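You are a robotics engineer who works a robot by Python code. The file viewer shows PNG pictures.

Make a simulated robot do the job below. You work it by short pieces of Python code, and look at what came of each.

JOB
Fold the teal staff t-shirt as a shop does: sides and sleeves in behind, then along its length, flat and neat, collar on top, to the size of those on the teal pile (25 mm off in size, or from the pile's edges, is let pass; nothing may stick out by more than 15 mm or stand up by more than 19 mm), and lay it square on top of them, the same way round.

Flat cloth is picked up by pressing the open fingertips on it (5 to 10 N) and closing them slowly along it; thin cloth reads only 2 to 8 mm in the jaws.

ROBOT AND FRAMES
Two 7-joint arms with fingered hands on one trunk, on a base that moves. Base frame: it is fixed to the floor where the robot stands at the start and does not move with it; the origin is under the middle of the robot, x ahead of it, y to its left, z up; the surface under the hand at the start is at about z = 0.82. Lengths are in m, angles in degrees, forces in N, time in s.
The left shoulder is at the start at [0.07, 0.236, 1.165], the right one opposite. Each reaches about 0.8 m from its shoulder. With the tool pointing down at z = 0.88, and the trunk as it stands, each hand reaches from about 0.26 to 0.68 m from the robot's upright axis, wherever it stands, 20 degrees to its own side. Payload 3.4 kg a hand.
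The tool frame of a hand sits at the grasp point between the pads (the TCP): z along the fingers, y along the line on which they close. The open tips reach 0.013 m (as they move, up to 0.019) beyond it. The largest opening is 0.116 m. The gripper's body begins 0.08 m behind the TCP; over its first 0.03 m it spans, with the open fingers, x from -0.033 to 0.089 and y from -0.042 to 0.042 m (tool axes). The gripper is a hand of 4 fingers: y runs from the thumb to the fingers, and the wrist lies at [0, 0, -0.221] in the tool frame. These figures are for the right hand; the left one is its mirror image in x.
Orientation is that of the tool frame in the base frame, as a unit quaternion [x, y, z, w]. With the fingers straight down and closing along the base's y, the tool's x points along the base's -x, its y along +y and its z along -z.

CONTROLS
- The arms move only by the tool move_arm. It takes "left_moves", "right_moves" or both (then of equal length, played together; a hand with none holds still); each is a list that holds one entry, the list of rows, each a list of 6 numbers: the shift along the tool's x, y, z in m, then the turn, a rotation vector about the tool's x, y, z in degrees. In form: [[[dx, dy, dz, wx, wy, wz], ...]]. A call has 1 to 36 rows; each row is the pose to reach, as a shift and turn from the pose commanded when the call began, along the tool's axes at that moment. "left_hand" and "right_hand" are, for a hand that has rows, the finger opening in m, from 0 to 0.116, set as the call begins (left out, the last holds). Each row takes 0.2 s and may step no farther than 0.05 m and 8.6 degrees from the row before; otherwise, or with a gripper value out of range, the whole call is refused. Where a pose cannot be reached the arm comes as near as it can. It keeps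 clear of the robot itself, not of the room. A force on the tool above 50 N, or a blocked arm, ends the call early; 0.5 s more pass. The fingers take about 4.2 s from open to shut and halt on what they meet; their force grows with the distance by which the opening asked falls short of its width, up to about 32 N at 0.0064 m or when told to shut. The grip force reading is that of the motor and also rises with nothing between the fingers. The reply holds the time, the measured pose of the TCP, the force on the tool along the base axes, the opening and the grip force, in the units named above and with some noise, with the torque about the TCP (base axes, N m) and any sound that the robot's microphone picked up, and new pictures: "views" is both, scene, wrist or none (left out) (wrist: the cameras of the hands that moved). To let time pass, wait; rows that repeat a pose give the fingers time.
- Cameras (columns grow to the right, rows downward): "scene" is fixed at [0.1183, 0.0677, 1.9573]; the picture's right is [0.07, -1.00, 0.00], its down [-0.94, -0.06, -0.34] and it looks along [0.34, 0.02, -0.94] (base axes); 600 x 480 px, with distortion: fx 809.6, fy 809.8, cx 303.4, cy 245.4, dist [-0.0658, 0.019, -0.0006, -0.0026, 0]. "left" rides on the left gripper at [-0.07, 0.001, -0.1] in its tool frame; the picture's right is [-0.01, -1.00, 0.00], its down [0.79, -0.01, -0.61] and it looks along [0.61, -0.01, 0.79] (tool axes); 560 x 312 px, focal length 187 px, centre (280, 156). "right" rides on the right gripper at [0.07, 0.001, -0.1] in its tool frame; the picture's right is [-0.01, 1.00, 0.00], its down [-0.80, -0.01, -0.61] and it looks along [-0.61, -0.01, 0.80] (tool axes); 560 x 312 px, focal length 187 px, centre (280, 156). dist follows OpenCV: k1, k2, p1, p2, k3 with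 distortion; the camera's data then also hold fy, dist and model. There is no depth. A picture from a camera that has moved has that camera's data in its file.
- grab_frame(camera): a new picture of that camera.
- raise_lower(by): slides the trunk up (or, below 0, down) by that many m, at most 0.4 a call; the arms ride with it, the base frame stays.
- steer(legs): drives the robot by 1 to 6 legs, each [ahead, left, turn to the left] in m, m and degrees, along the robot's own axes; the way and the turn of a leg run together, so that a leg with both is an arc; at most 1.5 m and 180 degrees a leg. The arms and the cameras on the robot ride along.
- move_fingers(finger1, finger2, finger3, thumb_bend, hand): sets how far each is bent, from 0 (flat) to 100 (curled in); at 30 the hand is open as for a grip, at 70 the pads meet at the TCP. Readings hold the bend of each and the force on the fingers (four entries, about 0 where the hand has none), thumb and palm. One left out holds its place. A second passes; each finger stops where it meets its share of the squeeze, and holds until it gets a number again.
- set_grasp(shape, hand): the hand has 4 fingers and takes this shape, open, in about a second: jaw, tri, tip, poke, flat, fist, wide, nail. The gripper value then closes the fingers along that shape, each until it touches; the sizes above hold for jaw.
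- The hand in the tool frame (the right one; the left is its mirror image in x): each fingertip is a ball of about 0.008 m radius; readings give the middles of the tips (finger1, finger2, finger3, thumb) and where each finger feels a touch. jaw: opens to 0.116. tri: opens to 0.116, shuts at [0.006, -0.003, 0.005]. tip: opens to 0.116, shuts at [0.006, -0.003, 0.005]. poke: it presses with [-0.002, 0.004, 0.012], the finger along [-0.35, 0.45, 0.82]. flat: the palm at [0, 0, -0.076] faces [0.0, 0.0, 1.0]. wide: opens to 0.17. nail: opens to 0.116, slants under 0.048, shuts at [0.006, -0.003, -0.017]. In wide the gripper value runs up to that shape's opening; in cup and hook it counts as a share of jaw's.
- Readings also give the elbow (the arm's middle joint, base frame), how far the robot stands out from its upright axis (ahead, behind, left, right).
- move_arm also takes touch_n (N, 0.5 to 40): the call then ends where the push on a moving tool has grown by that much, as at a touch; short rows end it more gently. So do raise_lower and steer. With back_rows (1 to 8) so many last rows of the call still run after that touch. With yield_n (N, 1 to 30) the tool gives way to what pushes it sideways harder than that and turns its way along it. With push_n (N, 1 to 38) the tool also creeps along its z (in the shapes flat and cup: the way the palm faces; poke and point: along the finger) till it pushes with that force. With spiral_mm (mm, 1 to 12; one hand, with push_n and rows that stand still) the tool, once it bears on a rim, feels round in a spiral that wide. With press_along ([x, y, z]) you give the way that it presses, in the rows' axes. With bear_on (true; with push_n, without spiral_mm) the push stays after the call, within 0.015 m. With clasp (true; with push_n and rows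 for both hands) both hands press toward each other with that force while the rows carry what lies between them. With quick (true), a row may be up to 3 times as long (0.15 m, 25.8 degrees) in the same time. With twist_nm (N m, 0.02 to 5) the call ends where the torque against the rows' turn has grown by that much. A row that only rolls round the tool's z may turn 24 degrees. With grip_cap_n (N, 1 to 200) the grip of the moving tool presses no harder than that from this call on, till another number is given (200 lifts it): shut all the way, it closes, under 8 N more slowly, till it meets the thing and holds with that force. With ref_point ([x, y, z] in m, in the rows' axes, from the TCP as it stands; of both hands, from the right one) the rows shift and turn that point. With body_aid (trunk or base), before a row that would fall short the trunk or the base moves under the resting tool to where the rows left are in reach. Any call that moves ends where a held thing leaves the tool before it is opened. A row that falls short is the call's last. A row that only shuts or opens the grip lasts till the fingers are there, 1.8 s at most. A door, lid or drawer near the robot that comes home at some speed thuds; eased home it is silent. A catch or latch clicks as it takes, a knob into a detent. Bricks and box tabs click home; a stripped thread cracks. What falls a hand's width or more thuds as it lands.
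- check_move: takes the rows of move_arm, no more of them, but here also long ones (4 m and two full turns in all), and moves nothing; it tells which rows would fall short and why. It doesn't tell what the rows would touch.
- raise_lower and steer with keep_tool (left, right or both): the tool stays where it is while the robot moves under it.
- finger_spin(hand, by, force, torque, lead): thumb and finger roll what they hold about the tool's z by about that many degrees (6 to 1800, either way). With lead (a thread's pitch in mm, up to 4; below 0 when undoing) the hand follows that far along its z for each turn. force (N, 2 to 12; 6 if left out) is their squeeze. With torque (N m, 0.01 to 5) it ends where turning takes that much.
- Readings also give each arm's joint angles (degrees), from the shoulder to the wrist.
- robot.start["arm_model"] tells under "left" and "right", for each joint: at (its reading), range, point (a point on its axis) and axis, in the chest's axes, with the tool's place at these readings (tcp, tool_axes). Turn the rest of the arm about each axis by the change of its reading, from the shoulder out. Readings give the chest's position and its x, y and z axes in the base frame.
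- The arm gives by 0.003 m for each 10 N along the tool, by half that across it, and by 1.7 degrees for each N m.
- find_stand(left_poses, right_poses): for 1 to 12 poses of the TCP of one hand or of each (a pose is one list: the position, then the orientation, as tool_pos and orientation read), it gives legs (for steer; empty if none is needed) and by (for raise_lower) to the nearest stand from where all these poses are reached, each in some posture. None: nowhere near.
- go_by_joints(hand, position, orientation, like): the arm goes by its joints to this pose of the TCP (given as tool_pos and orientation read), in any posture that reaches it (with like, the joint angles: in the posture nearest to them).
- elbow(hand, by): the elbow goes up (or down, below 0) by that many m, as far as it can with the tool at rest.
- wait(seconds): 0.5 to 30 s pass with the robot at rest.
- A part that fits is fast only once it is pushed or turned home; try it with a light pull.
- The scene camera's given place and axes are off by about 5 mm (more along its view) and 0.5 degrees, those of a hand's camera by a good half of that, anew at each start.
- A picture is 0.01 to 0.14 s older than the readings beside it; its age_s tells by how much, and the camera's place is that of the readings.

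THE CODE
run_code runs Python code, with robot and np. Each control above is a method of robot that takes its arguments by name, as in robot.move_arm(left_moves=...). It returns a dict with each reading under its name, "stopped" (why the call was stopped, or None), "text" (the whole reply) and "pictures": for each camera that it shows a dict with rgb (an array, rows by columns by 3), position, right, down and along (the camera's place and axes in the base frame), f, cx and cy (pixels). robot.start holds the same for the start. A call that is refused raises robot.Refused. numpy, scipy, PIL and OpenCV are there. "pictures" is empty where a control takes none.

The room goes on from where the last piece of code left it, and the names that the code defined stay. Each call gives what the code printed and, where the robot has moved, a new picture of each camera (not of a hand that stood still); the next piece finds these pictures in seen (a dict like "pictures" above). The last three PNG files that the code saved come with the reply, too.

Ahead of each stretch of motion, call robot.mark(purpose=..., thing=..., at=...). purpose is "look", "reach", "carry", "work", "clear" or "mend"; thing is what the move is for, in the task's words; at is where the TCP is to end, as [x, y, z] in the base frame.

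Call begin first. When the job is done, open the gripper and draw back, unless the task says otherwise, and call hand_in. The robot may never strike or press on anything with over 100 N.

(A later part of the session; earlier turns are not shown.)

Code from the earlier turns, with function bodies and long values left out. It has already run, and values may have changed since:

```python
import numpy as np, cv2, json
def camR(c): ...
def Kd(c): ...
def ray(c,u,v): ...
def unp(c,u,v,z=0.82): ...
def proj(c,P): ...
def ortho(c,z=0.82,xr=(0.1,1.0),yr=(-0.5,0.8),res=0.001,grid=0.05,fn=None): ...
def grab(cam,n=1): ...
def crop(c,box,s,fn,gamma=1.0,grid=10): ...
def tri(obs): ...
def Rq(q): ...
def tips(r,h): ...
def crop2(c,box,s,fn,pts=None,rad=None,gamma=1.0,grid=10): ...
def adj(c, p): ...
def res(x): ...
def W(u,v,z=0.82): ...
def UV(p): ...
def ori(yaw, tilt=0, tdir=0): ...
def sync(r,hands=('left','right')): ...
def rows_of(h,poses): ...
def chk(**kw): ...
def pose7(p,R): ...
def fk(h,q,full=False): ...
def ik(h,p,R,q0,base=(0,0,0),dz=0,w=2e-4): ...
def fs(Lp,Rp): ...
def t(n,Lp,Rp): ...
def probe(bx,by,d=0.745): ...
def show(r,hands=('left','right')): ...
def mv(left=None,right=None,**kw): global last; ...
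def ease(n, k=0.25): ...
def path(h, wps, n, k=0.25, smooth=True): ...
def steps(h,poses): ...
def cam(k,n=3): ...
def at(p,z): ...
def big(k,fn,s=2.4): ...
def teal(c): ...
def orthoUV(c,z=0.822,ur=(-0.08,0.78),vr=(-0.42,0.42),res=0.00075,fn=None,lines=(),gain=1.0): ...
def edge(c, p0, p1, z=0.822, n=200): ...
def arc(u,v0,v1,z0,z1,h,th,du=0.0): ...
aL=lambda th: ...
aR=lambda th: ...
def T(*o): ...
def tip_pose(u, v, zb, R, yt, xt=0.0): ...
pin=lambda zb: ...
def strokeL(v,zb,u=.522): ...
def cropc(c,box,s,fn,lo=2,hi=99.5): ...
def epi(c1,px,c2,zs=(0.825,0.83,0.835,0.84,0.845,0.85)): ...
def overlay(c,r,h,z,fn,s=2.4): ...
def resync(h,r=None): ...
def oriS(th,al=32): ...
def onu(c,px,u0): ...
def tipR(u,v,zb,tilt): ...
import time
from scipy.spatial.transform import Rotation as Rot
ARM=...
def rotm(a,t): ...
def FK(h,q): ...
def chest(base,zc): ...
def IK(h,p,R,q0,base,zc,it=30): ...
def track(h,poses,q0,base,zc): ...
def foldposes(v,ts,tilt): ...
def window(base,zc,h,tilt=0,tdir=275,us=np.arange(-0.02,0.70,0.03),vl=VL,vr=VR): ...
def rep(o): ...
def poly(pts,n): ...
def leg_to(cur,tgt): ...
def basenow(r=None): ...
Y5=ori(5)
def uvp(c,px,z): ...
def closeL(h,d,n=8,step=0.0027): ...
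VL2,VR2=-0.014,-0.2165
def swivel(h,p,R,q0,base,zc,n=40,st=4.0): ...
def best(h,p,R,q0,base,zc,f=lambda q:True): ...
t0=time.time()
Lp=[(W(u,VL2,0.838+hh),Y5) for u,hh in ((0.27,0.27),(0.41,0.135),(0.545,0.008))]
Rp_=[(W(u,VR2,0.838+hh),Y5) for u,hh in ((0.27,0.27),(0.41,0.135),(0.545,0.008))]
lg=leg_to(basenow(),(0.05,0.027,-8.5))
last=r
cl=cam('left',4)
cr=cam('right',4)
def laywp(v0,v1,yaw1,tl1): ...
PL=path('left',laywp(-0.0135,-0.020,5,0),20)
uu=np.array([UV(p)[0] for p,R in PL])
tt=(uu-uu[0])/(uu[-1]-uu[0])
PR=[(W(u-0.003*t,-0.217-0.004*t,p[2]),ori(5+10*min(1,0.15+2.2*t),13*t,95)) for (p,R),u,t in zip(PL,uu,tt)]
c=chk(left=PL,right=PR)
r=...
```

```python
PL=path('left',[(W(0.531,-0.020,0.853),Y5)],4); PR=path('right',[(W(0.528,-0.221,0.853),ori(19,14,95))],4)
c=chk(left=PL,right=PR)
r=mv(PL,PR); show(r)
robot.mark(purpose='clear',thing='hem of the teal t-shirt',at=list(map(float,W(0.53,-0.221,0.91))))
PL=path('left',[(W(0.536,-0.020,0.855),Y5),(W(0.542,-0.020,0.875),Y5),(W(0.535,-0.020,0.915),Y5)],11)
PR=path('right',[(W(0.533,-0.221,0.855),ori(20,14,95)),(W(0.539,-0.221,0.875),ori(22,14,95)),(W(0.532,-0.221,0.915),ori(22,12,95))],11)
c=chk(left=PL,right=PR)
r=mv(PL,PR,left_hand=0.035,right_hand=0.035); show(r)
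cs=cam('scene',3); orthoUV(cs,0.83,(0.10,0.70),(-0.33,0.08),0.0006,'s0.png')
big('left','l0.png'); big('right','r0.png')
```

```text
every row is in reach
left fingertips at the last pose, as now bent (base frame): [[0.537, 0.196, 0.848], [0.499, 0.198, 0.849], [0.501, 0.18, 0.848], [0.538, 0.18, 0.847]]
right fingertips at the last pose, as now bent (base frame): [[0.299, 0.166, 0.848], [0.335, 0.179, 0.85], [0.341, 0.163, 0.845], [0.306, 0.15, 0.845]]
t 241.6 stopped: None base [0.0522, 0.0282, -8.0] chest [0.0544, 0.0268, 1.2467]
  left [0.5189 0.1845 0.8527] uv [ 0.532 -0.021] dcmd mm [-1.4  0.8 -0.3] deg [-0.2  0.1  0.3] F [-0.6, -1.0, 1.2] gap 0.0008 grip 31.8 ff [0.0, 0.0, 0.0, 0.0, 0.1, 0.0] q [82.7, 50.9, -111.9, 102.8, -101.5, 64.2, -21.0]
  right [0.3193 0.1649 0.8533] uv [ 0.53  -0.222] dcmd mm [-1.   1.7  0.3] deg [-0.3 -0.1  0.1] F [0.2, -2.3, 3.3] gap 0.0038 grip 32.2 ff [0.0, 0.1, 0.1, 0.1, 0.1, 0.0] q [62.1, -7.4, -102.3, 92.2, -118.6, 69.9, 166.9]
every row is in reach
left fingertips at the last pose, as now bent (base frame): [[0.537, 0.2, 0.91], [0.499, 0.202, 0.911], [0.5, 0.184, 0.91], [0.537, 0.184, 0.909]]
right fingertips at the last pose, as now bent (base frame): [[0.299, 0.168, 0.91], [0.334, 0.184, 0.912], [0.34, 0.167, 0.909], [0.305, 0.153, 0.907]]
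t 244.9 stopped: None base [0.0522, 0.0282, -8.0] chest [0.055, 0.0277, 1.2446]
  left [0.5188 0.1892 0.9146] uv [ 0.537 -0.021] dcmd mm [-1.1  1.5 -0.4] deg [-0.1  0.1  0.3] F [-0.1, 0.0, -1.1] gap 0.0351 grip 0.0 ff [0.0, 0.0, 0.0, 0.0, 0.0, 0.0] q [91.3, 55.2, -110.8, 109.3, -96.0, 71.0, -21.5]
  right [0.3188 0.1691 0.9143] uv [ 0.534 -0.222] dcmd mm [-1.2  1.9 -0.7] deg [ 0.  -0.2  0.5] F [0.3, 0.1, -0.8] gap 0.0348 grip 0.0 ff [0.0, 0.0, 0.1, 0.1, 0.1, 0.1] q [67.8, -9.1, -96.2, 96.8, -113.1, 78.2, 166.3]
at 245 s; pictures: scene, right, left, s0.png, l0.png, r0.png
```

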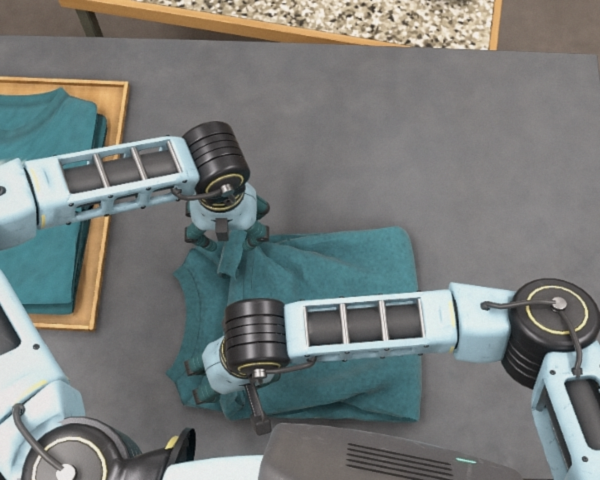

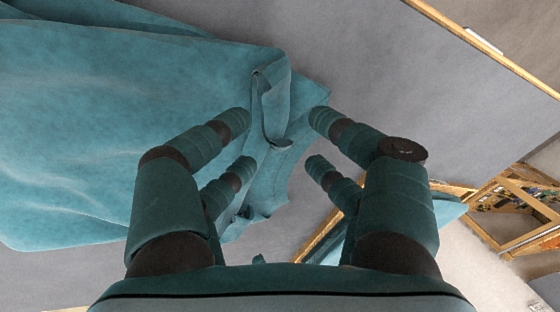

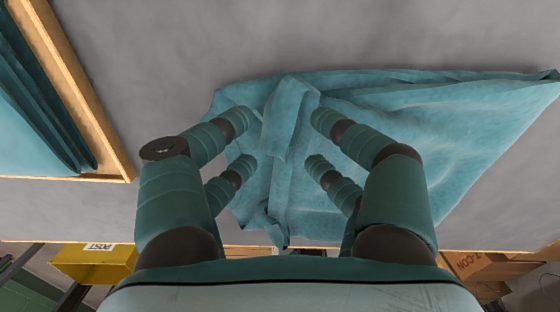

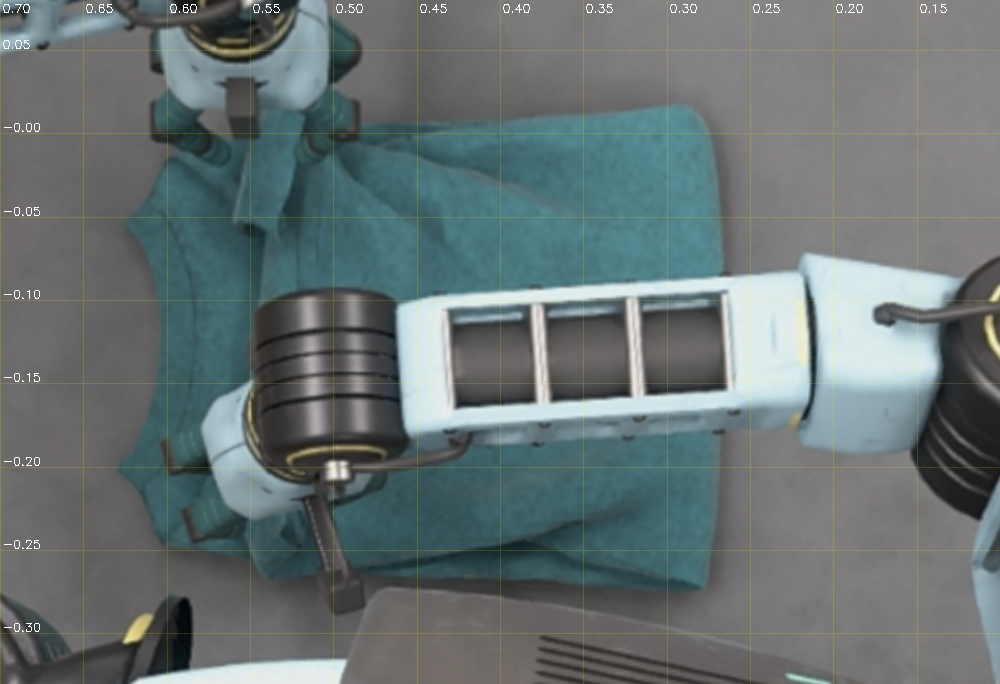

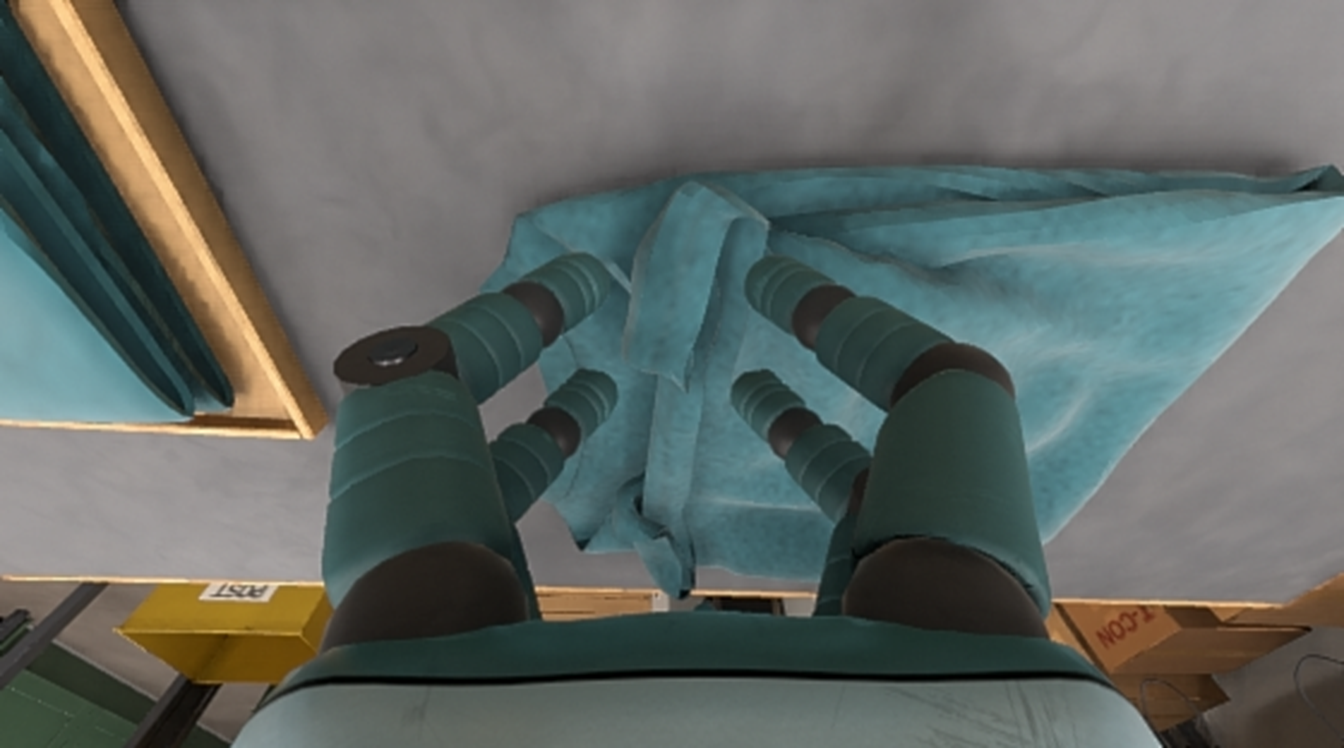

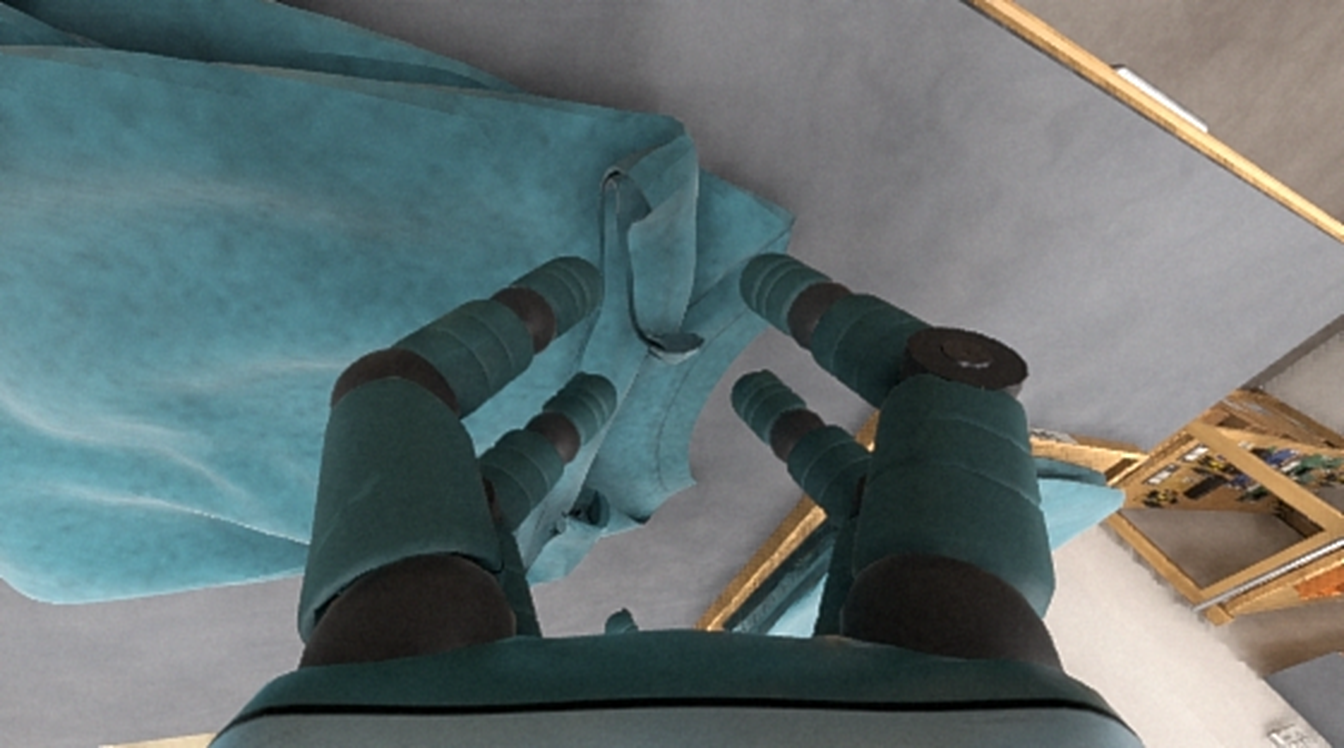

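```python
cs=cam('scene',8); cl=cam('left',6); cr=cam('right',6)
cropc(cs,(170,215,300,310),8,'s0.png')
cropc(cl,(210,60,350,260),5,'l0.png')
cropc(cr,(200,35,340,250),5,'r0.png')
```

```text
at 245 s; pictures: s0.png, l0.png, r0.png
```

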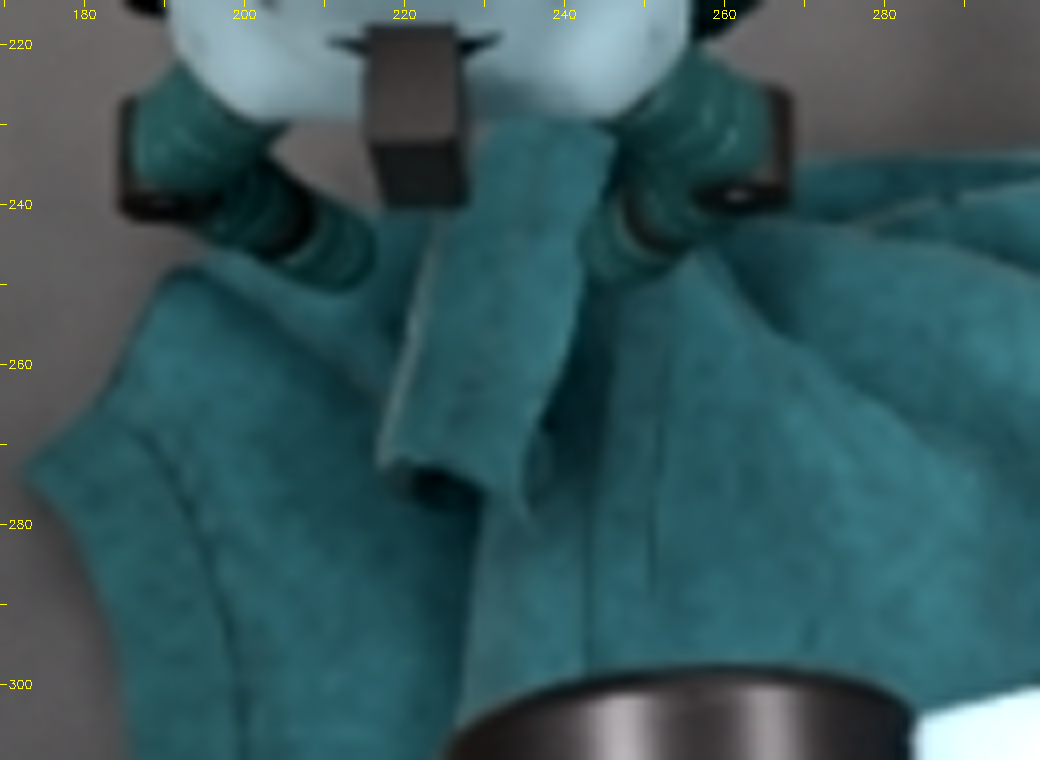

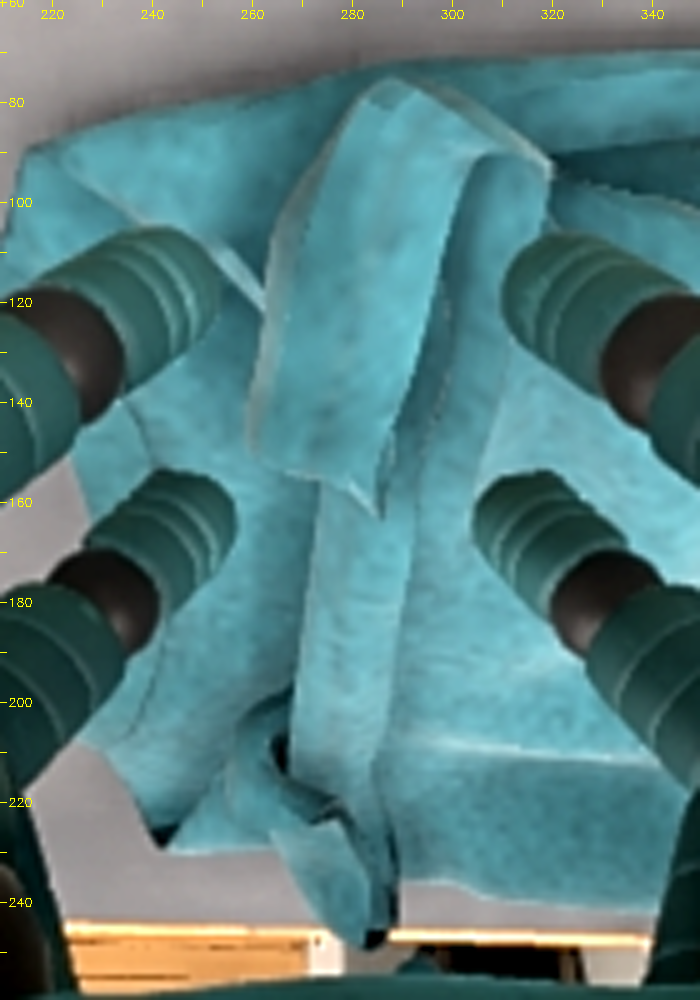

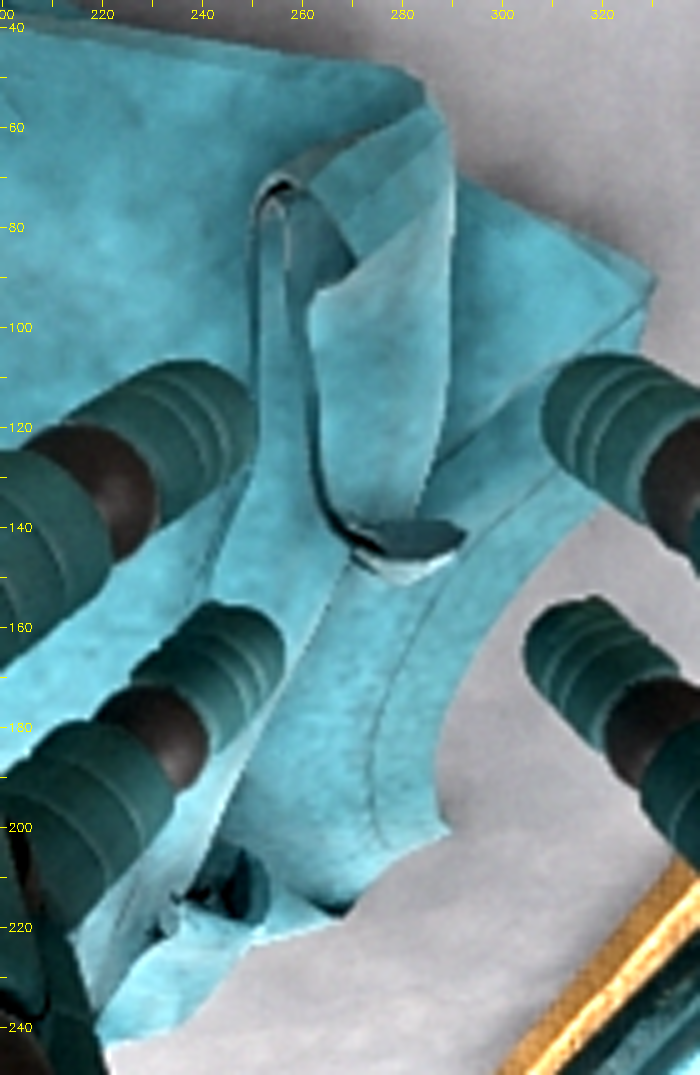

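```python
T((cs,(235.5,279)),(cl,(286,163.5)))
T((cs,(217.5,272)),(cl,(260,151)))
T((cl,(287,75)),(cr,(221,244)))
T((cr,(256,69)),(cl,(286,249)))
T((cr,(292,142)),(cl,(255,212)))
T((cr,(262,94)),(cl,(279,225)))
T((cs,(192,248)),(cl,(215,89)))
T((cr,(331,91)),(cl,(243,229.5)))
T((cs,(172.5,273)),(cr,(290,201)))
T((cs,(229.5,277)),(cl,(273.5,157)))
T((cs,(243,285)),(cl,(293,165)))
T((cs,(251.5,270)),(cl,(309,140)))
```

```text
[ 0.5286 -0.0747] z 0.8654 [[1.1, -0.1], [-1.4, 0.1]]
[ 0.555  -0.0626] z 0.8606 [[0.9, 0.0], [-1.3, 0.0]]
[0.525  0.0109] z 0.8598 [[5.6, -0.5], [2.9, -0.4]]
[ 0.5184 -0.2533] z 0.8655 [[3.0, 0.5], [1.3, -0.2]]
[ 0.5708 -0.1848] z 0.8467 [[-2.6, -0.6], [-1.9, 0.8]]
[ 0.5314 -0.227 ] z 0.8394 [[0.9, 0.1], [0.5, -0.1]]
[ 0.5987 -0.0126] z 0.8253 [[-0.1, -0.0], [0.2, 0.0]]
[ 0.5945 -0.2445] z 0.8385 [[-1.7, -0.4], [-0.9, 0.5]]
[ 0.6259 -0.0504] z 0.8226 [[0.3, -0.2], [0.3, -0.1]]
[ 0.5396 -0.0702] z 0.8603 [[-0.4, 0.0], [0.5, -0.0]]
[ 0.5194 -0.0819] z 0.8591 [[0.2, -0.0], [-0.3, 0.0]]
[ 0.5059 -0.0559] z 0.8501 [[1.7, -0.4], [-2.4, 0.4]]
at 245 s; pictures: none, as the robot has not moved
```

```python
def ballpose(u,v,zb,R,yt=-0.0255):
    return (W(u,v,zb+0.008)-R@np.array([0,yt,0.005]),R)
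RLs=ori(5,15,95); RRs=ori(22,27,112)
wl=[ballpose(0.492,-0.022,0.866,RLs),ballpose(0.497,-0.022,0.8445,RLs)]
wr=[ballpose(0.494,-0.222,0.866,RRs),ballpose(0.499,-0.222,0.840,RRs)]
PL=path('left',wl,7); PR=path('right',wr,7)
SL=[ballpose(u,-0.022,np.interp(u,[0.497,0.545,0.60],[0.8445,0.842,0.835]),RLs) for u in np.linspace(0.497,0.602,13)[1:]]
SR=[ballpose(u,-0.222,np.interp(u,[0.499,0.545,0.60],[0.840,0.839,0.835]),RRs) for u in np.linspace(0.499,0.602,13)[1:]]
print(steps('left',PL+SL),steps('right',PR+SR))
c=chk(left=PL+SL,right=PR+SR)
o=track('right',PR+SR,last['right_joint angles'],basenow(),1.245); print(rep(o),np.round(o[-1][0]))
```

```text
(np.float64(0.016), np.float64(3.6)) (np.float64(0.018), np.float64(3.9))
every row is in reach
left fingertips at the last pose, as now bent (base frame): [[0.525, 0.307, 0.855], [0.487, 0.303, 0.856], [0.492, 0.255, 0.842], [0.529, 0.258, 0.843]]
right fingertips at the last pose, as now bent (base frame): [[0.277, 0.273, 0.865], [0.312, 0.287, 0.865], [0.329, 0.246, 0.843], [0.294, 0.231, 0.842]]
................... [  42.  -17.  -86.   75. -125.   71.  147.]
at 245 s; pictures: scene
```

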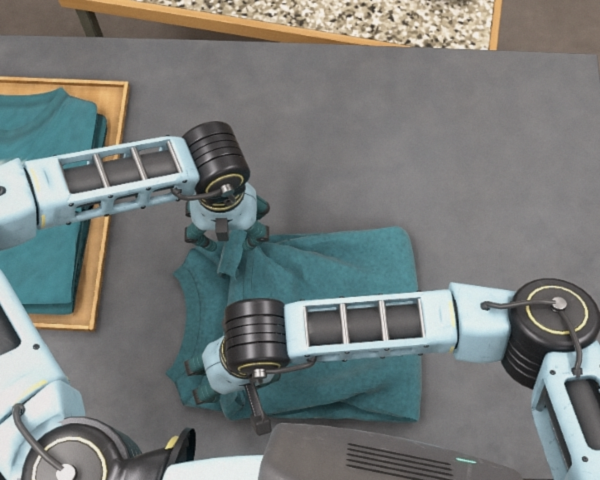

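```python
robot.mark(purpose='work',thing='brush the hem of the teal t-shirt flat',at=list(map(float,SR[-2][0])))
r=mv(PL,PR); show(r)
r=mv(SL[:-1],SR[:-1],touch_n=5); show(r)
cs=cam('scene',3); orthoUV(cs,0.83,(0.10,0.70),(-0.33,0.08),0.0006,'s0.png')
big('left','l0.png'); big('right','r0.png')
```

```text
t 246.8 stopped: None base [0.0522, 0.0282, -8.0] chest [0.0551, 0.0268, 1.245]
  left [0.5182 0.1744 0.8627] uv [ 0.522 -0.023] dcmd mm [-1.   1.5 -1.2] deg [-0.1  0.3  0.3] F [-0.3, 0.2, -0.6] gap 0.0351 grip 0.0 ff [0.0, 0.0, 0.1, 0.1, 0.0, 0.1] q [86.2, 37.8, -115.1, 97.5, -100.8, 77.9, -13.0]
  right [0.3134 0.1547 0.863 ] uv [ 0.52  -0.229] dcmd mm [-0.8  1.5 -1. ] deg [-0.1 -0.2  0.3] F [0.3, -1.0, 0.6] gap 0.0348 grip 0.1 ff [0.0, 0.0, 0.0, 0.1, 0.0, 0.0] q [58.5, 3.4, -97.3, 97.5, -111.0, 61.5, 153.4]
t 251.4 stopped: None base [0.0522, 0.0282, -8.0] chest [0.0547, 0.028, 1.2461]
  left [0.5094 0.2703 0.8546] uv [ 0.618 -0.023] dcmd mm [-1.4  1.5 -0.7] deg [-0.2  0.2  0.3] F [-0.4, -1.4, 0.5] gap 0.0354 grip 0.0 ff [0.0, 0.1, 0.1, 0.0, 0.0, 0.1] q [88.1, 53.9, -119.8, 104.2, -105.7, 73.9, -20.9]
  right [0.3043 0.2489 0.8586] uv [ 0.615 -0.229] dcmd mm [-1.7  1.6 -0.9] deg [-0.2 -0.2  0.3] F [0.4, -1.6, 0.2] gap 0.0348 grip 0.0 ff [0.0, 0.0, 0.1, 0.0, 0.1, 0.0] q [55.0, -16.1, -97.7, 76.8, -111.4, 61.2, 152.5]
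at 252 s; pictures: scene, right, left, s0.png, l0.png, r0.png
```

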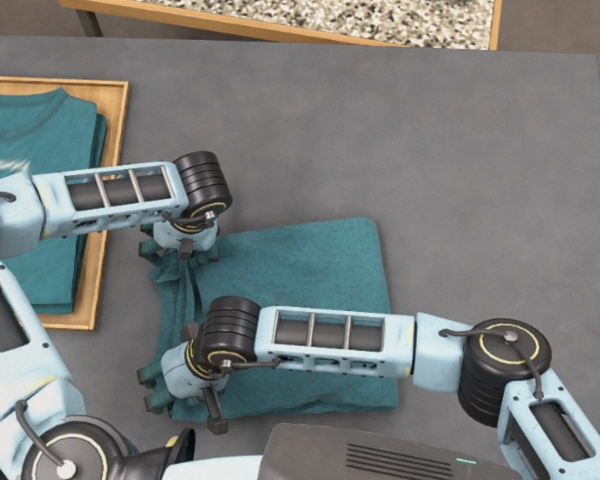

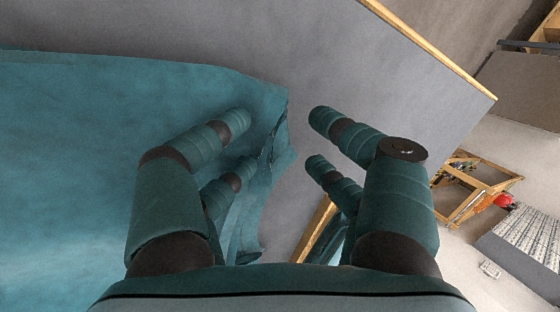

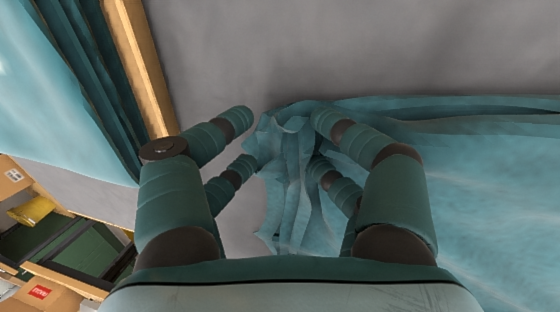

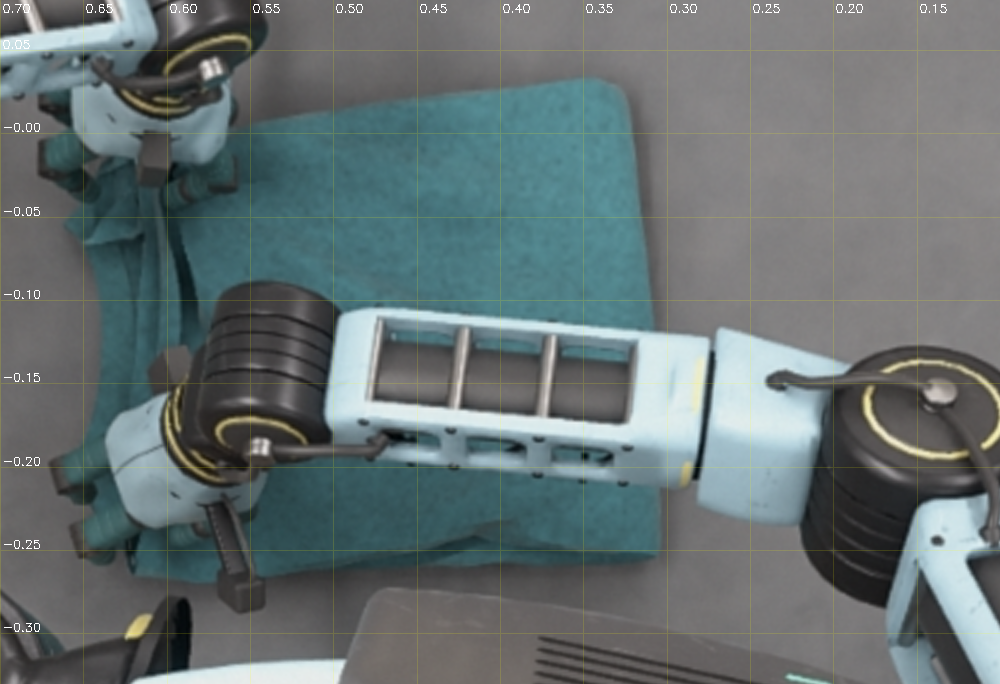

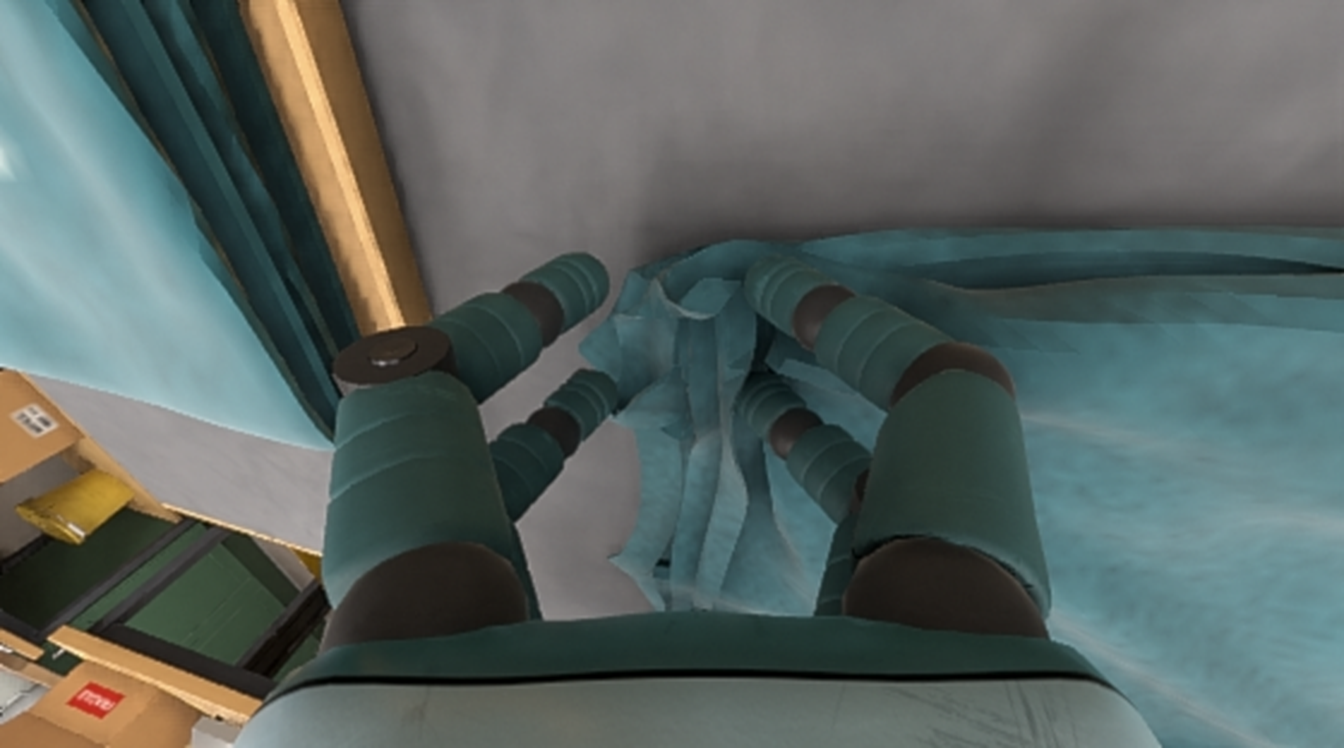

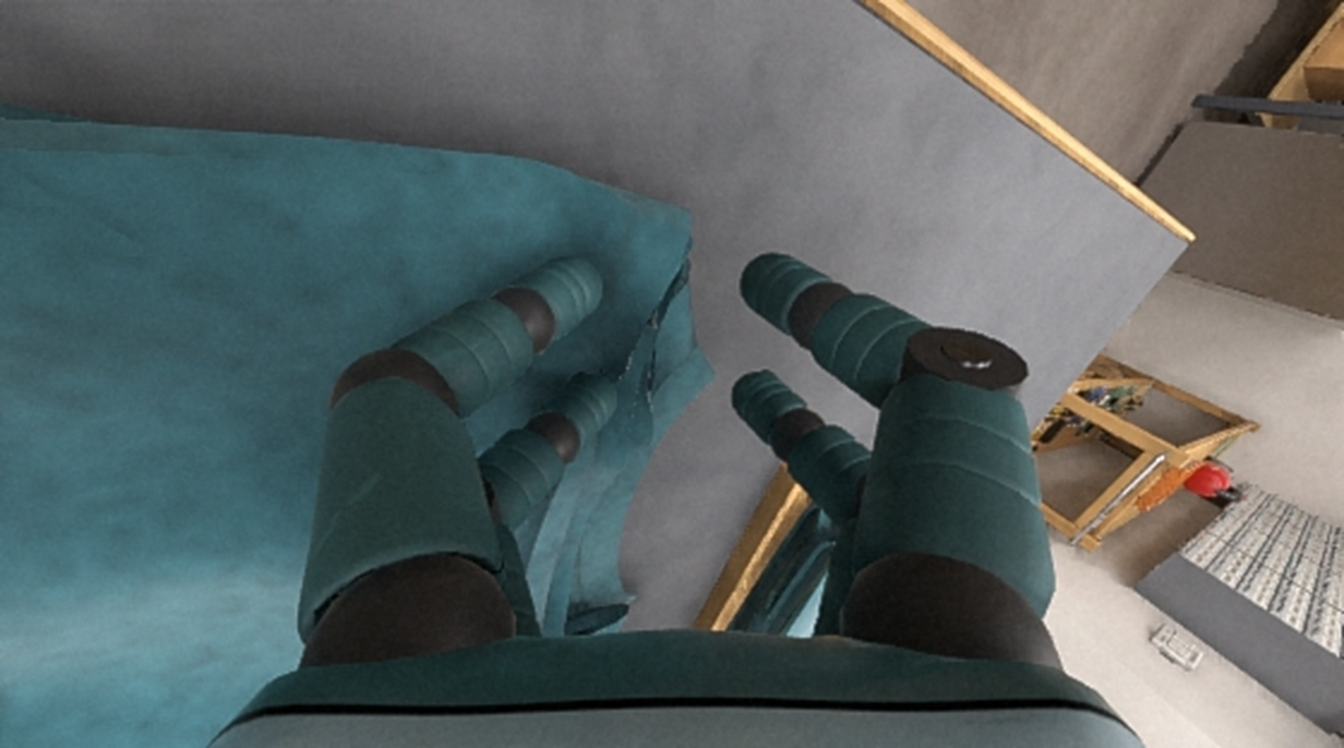

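```python
show(last)
cs=cam('scene',8); cl=cam('left',6); cr=cam('right',6)
cropc(cs,(125,215,255,370),6,'s0.png')
cropc(cl,(220,80,380,260),6,'l0.png')
cropc(cr,(190,70,320,270),5,'r0.png')
```

```text
t 251.4 stopped: None base [0.0522, 0.0282, -8.0] chest [0.0547, 0.028, 1.2461]
  left [0.5094 0.2703 0.8546] uv [ 0.618 -0.023] dcmd mm [-1.4  1.5 -0.7] deg [-0.2  0.2  0.3] F [-0.4, -1.4, 0.5] gap 0.0354 grip 0.0 ff [0.0, 0.1, 0.1, 0.0, 0.0, 0.1] q [88.1, 53.9, -119.8, 104.2, -105.7, 73.9, -20.9]
  right [0.3043 0.2489 0.8586] uv [ 0.615 -0.229] dcmd mm [-1.7  1.6 -0.9] deg [-0.2 -0.2  0.3] F [0.4, -1.6, 0.2] gap 0.0348 grip 0.0 ff [0.0, 0.0, 0.1, 0.0, 0.1, 0.0] q [55.0, -16.1, -97.7, 76.8, -111.4, 61.2, 152.5]
at 252 s; pictures: s0.png, l0.png, r0.png
```

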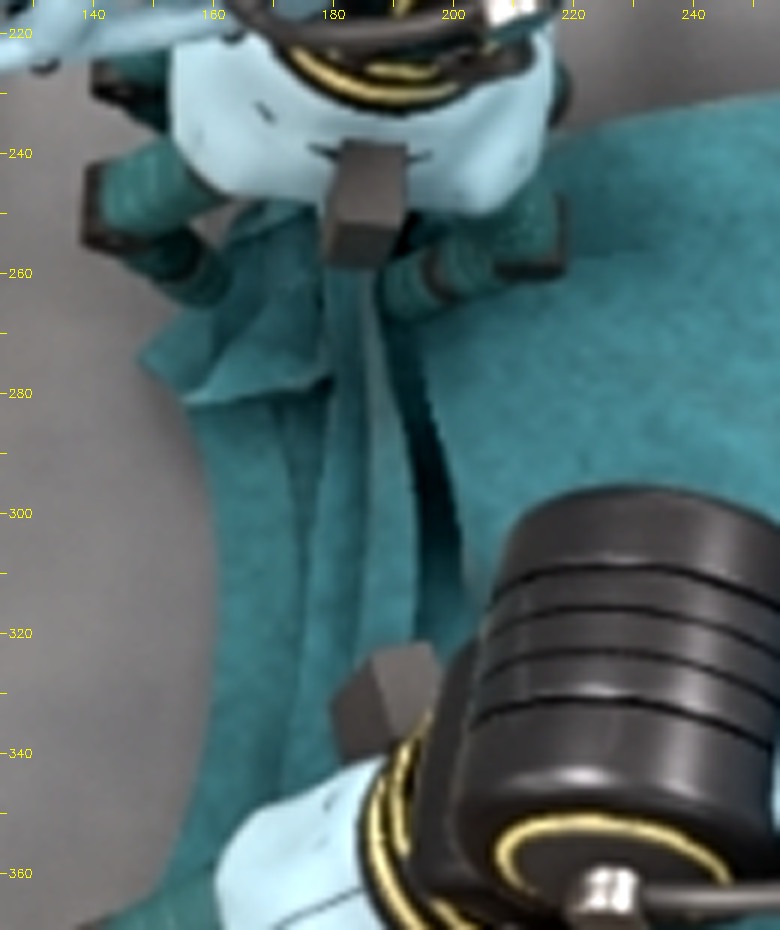

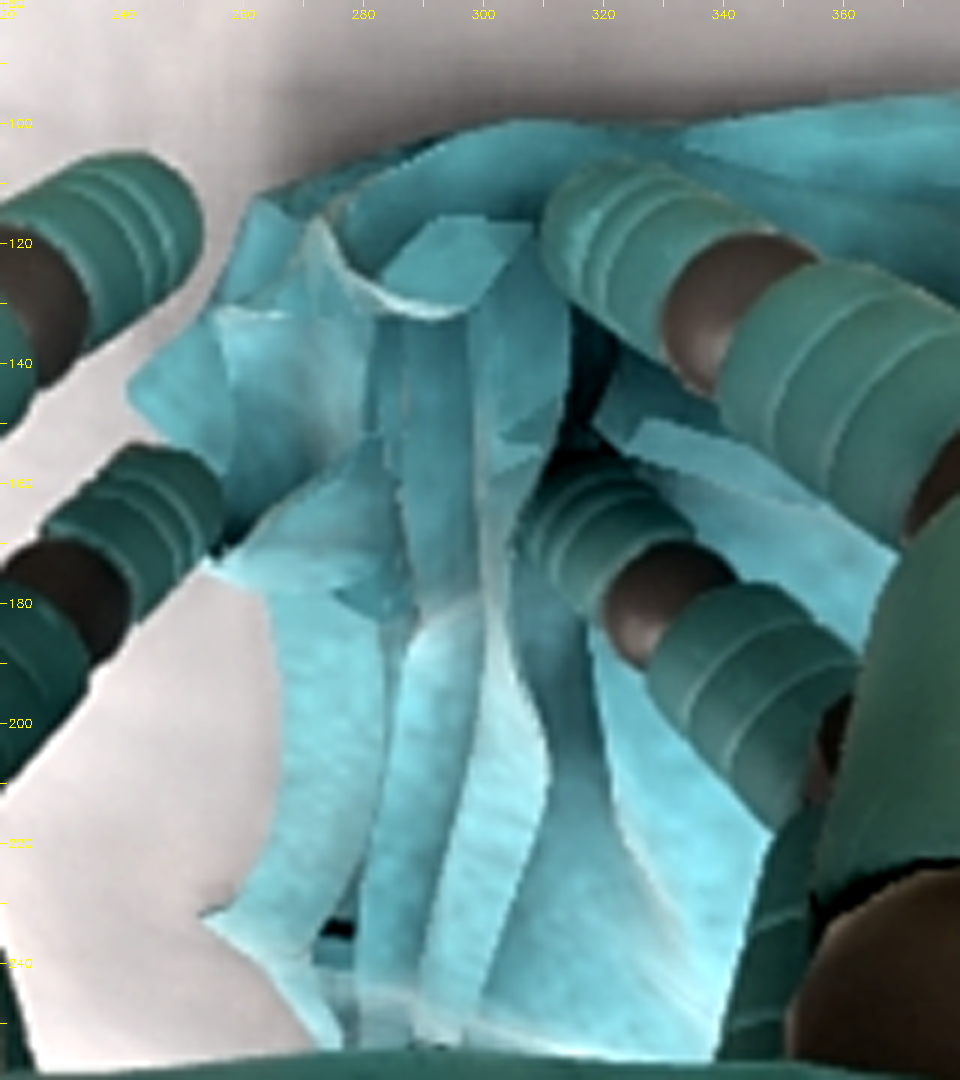

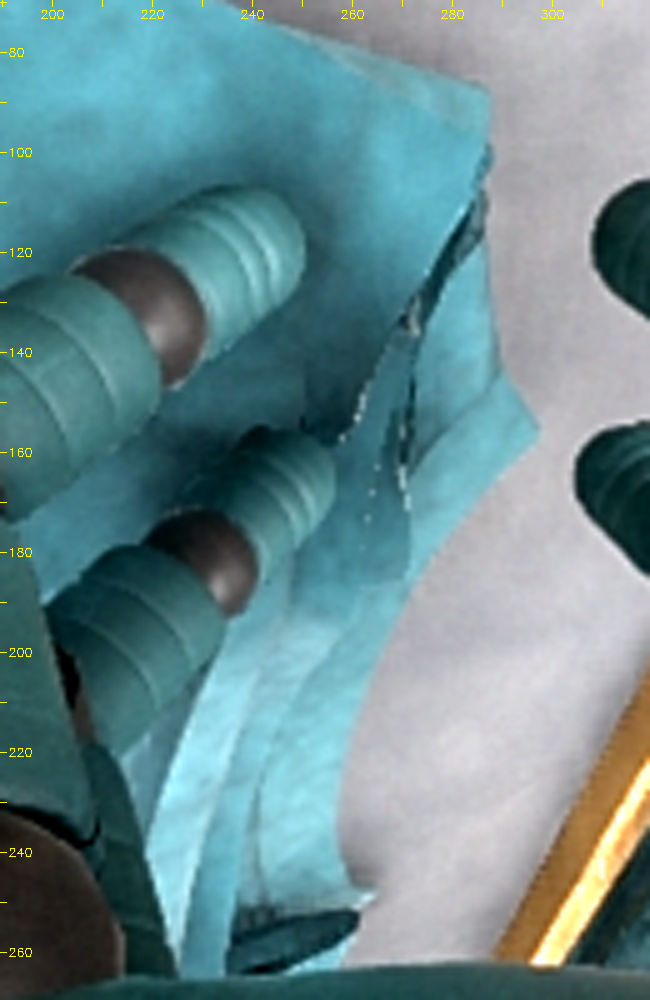

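```python
resync('left'); resync('right')
wl=[ballpose(0.598,-0.022,0.8445,RLs),ballpose(0.615,-0.022,0.846,RLs),ballpose(0.635,-0.022,0.846,RLs),ballpose(0.642,-0.022,0.862,RLs),ballpose(0.62,-0.022,0.895,ori(5,10,95))]
PL=path('left',wl,14)
PR=path('right',[ballpose(0.594,-0.222,0.845,RRs),ballpose(0.585,-0.222,0.87,RRs),ballpose(0.55,-0.225,0.895,ori(20,20,110))],14)
print(steps('left',PL),steps('right',PR))
c=chk(left=PL,right=PR)
r=mv(PL,PR); show(r)
cs=cam('scene',4); orthoUV(cs,0.83,(0.15,0.75),(-0.33,0.08),0.0006,'s0.png')
big('left','l0.png'); big('right','r0.png')
```

```text
(np.float64(0.013), np.float64(1.0)) (np.float64(0.011), np.float64(1.1))
every row is in reach
left fingertips at the last pose, as now bent (base frame): [[0.525, 0.324, 0.911], [0.487, 0.32, 0.912], [0.492, 0.271, 0.904], [0.528, 0.274, 0.904]]
right fingertips at the last pose, as now bent (base frame): [[0.28, 0.223, 0.92], [0.316, 0.236, 0.921], [0.332, 0.192, 0.904], [0.297, 0.178, 0.903]]
t 254.7 stopped: None base [0.0522, 0.0282, -8.0] chest [0.0548, 0.0281, 1.246]
  left [0.508  0.2964 0.9122] uv [ 0.644 -0.022] dcmd mm [-0.4  0.  -0.2] deg [0.2 0.2 0.2] F [0.2, 0.3, -0.9] gap 0.0354 grip 0.1 ff [0.0, 0.0, 0.0, 0.0, 0.0, 0.0] q [94.6, 66.4, -116.2, 111.7, -102.0, 77.9, -28.9]
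  right [0.3067 0.2063 0.9169] uv [ 0.572 -0.231] dcmd mm [-0.1  0.6  0.5] deg [-0.1  0.1  0.5] F [0.6, -0.4, -0.5] gap 0.0348 grip 0.0 ff [0.1, 0.0, 0.0, 0.1, 0.1, 0.0] q [63.4, -11.3, -93.8, 91.4, -110.5, 73.0, 163.5]
at 255 s; pictures: scene, right, left, s0.png, l0.png, r0.png
```

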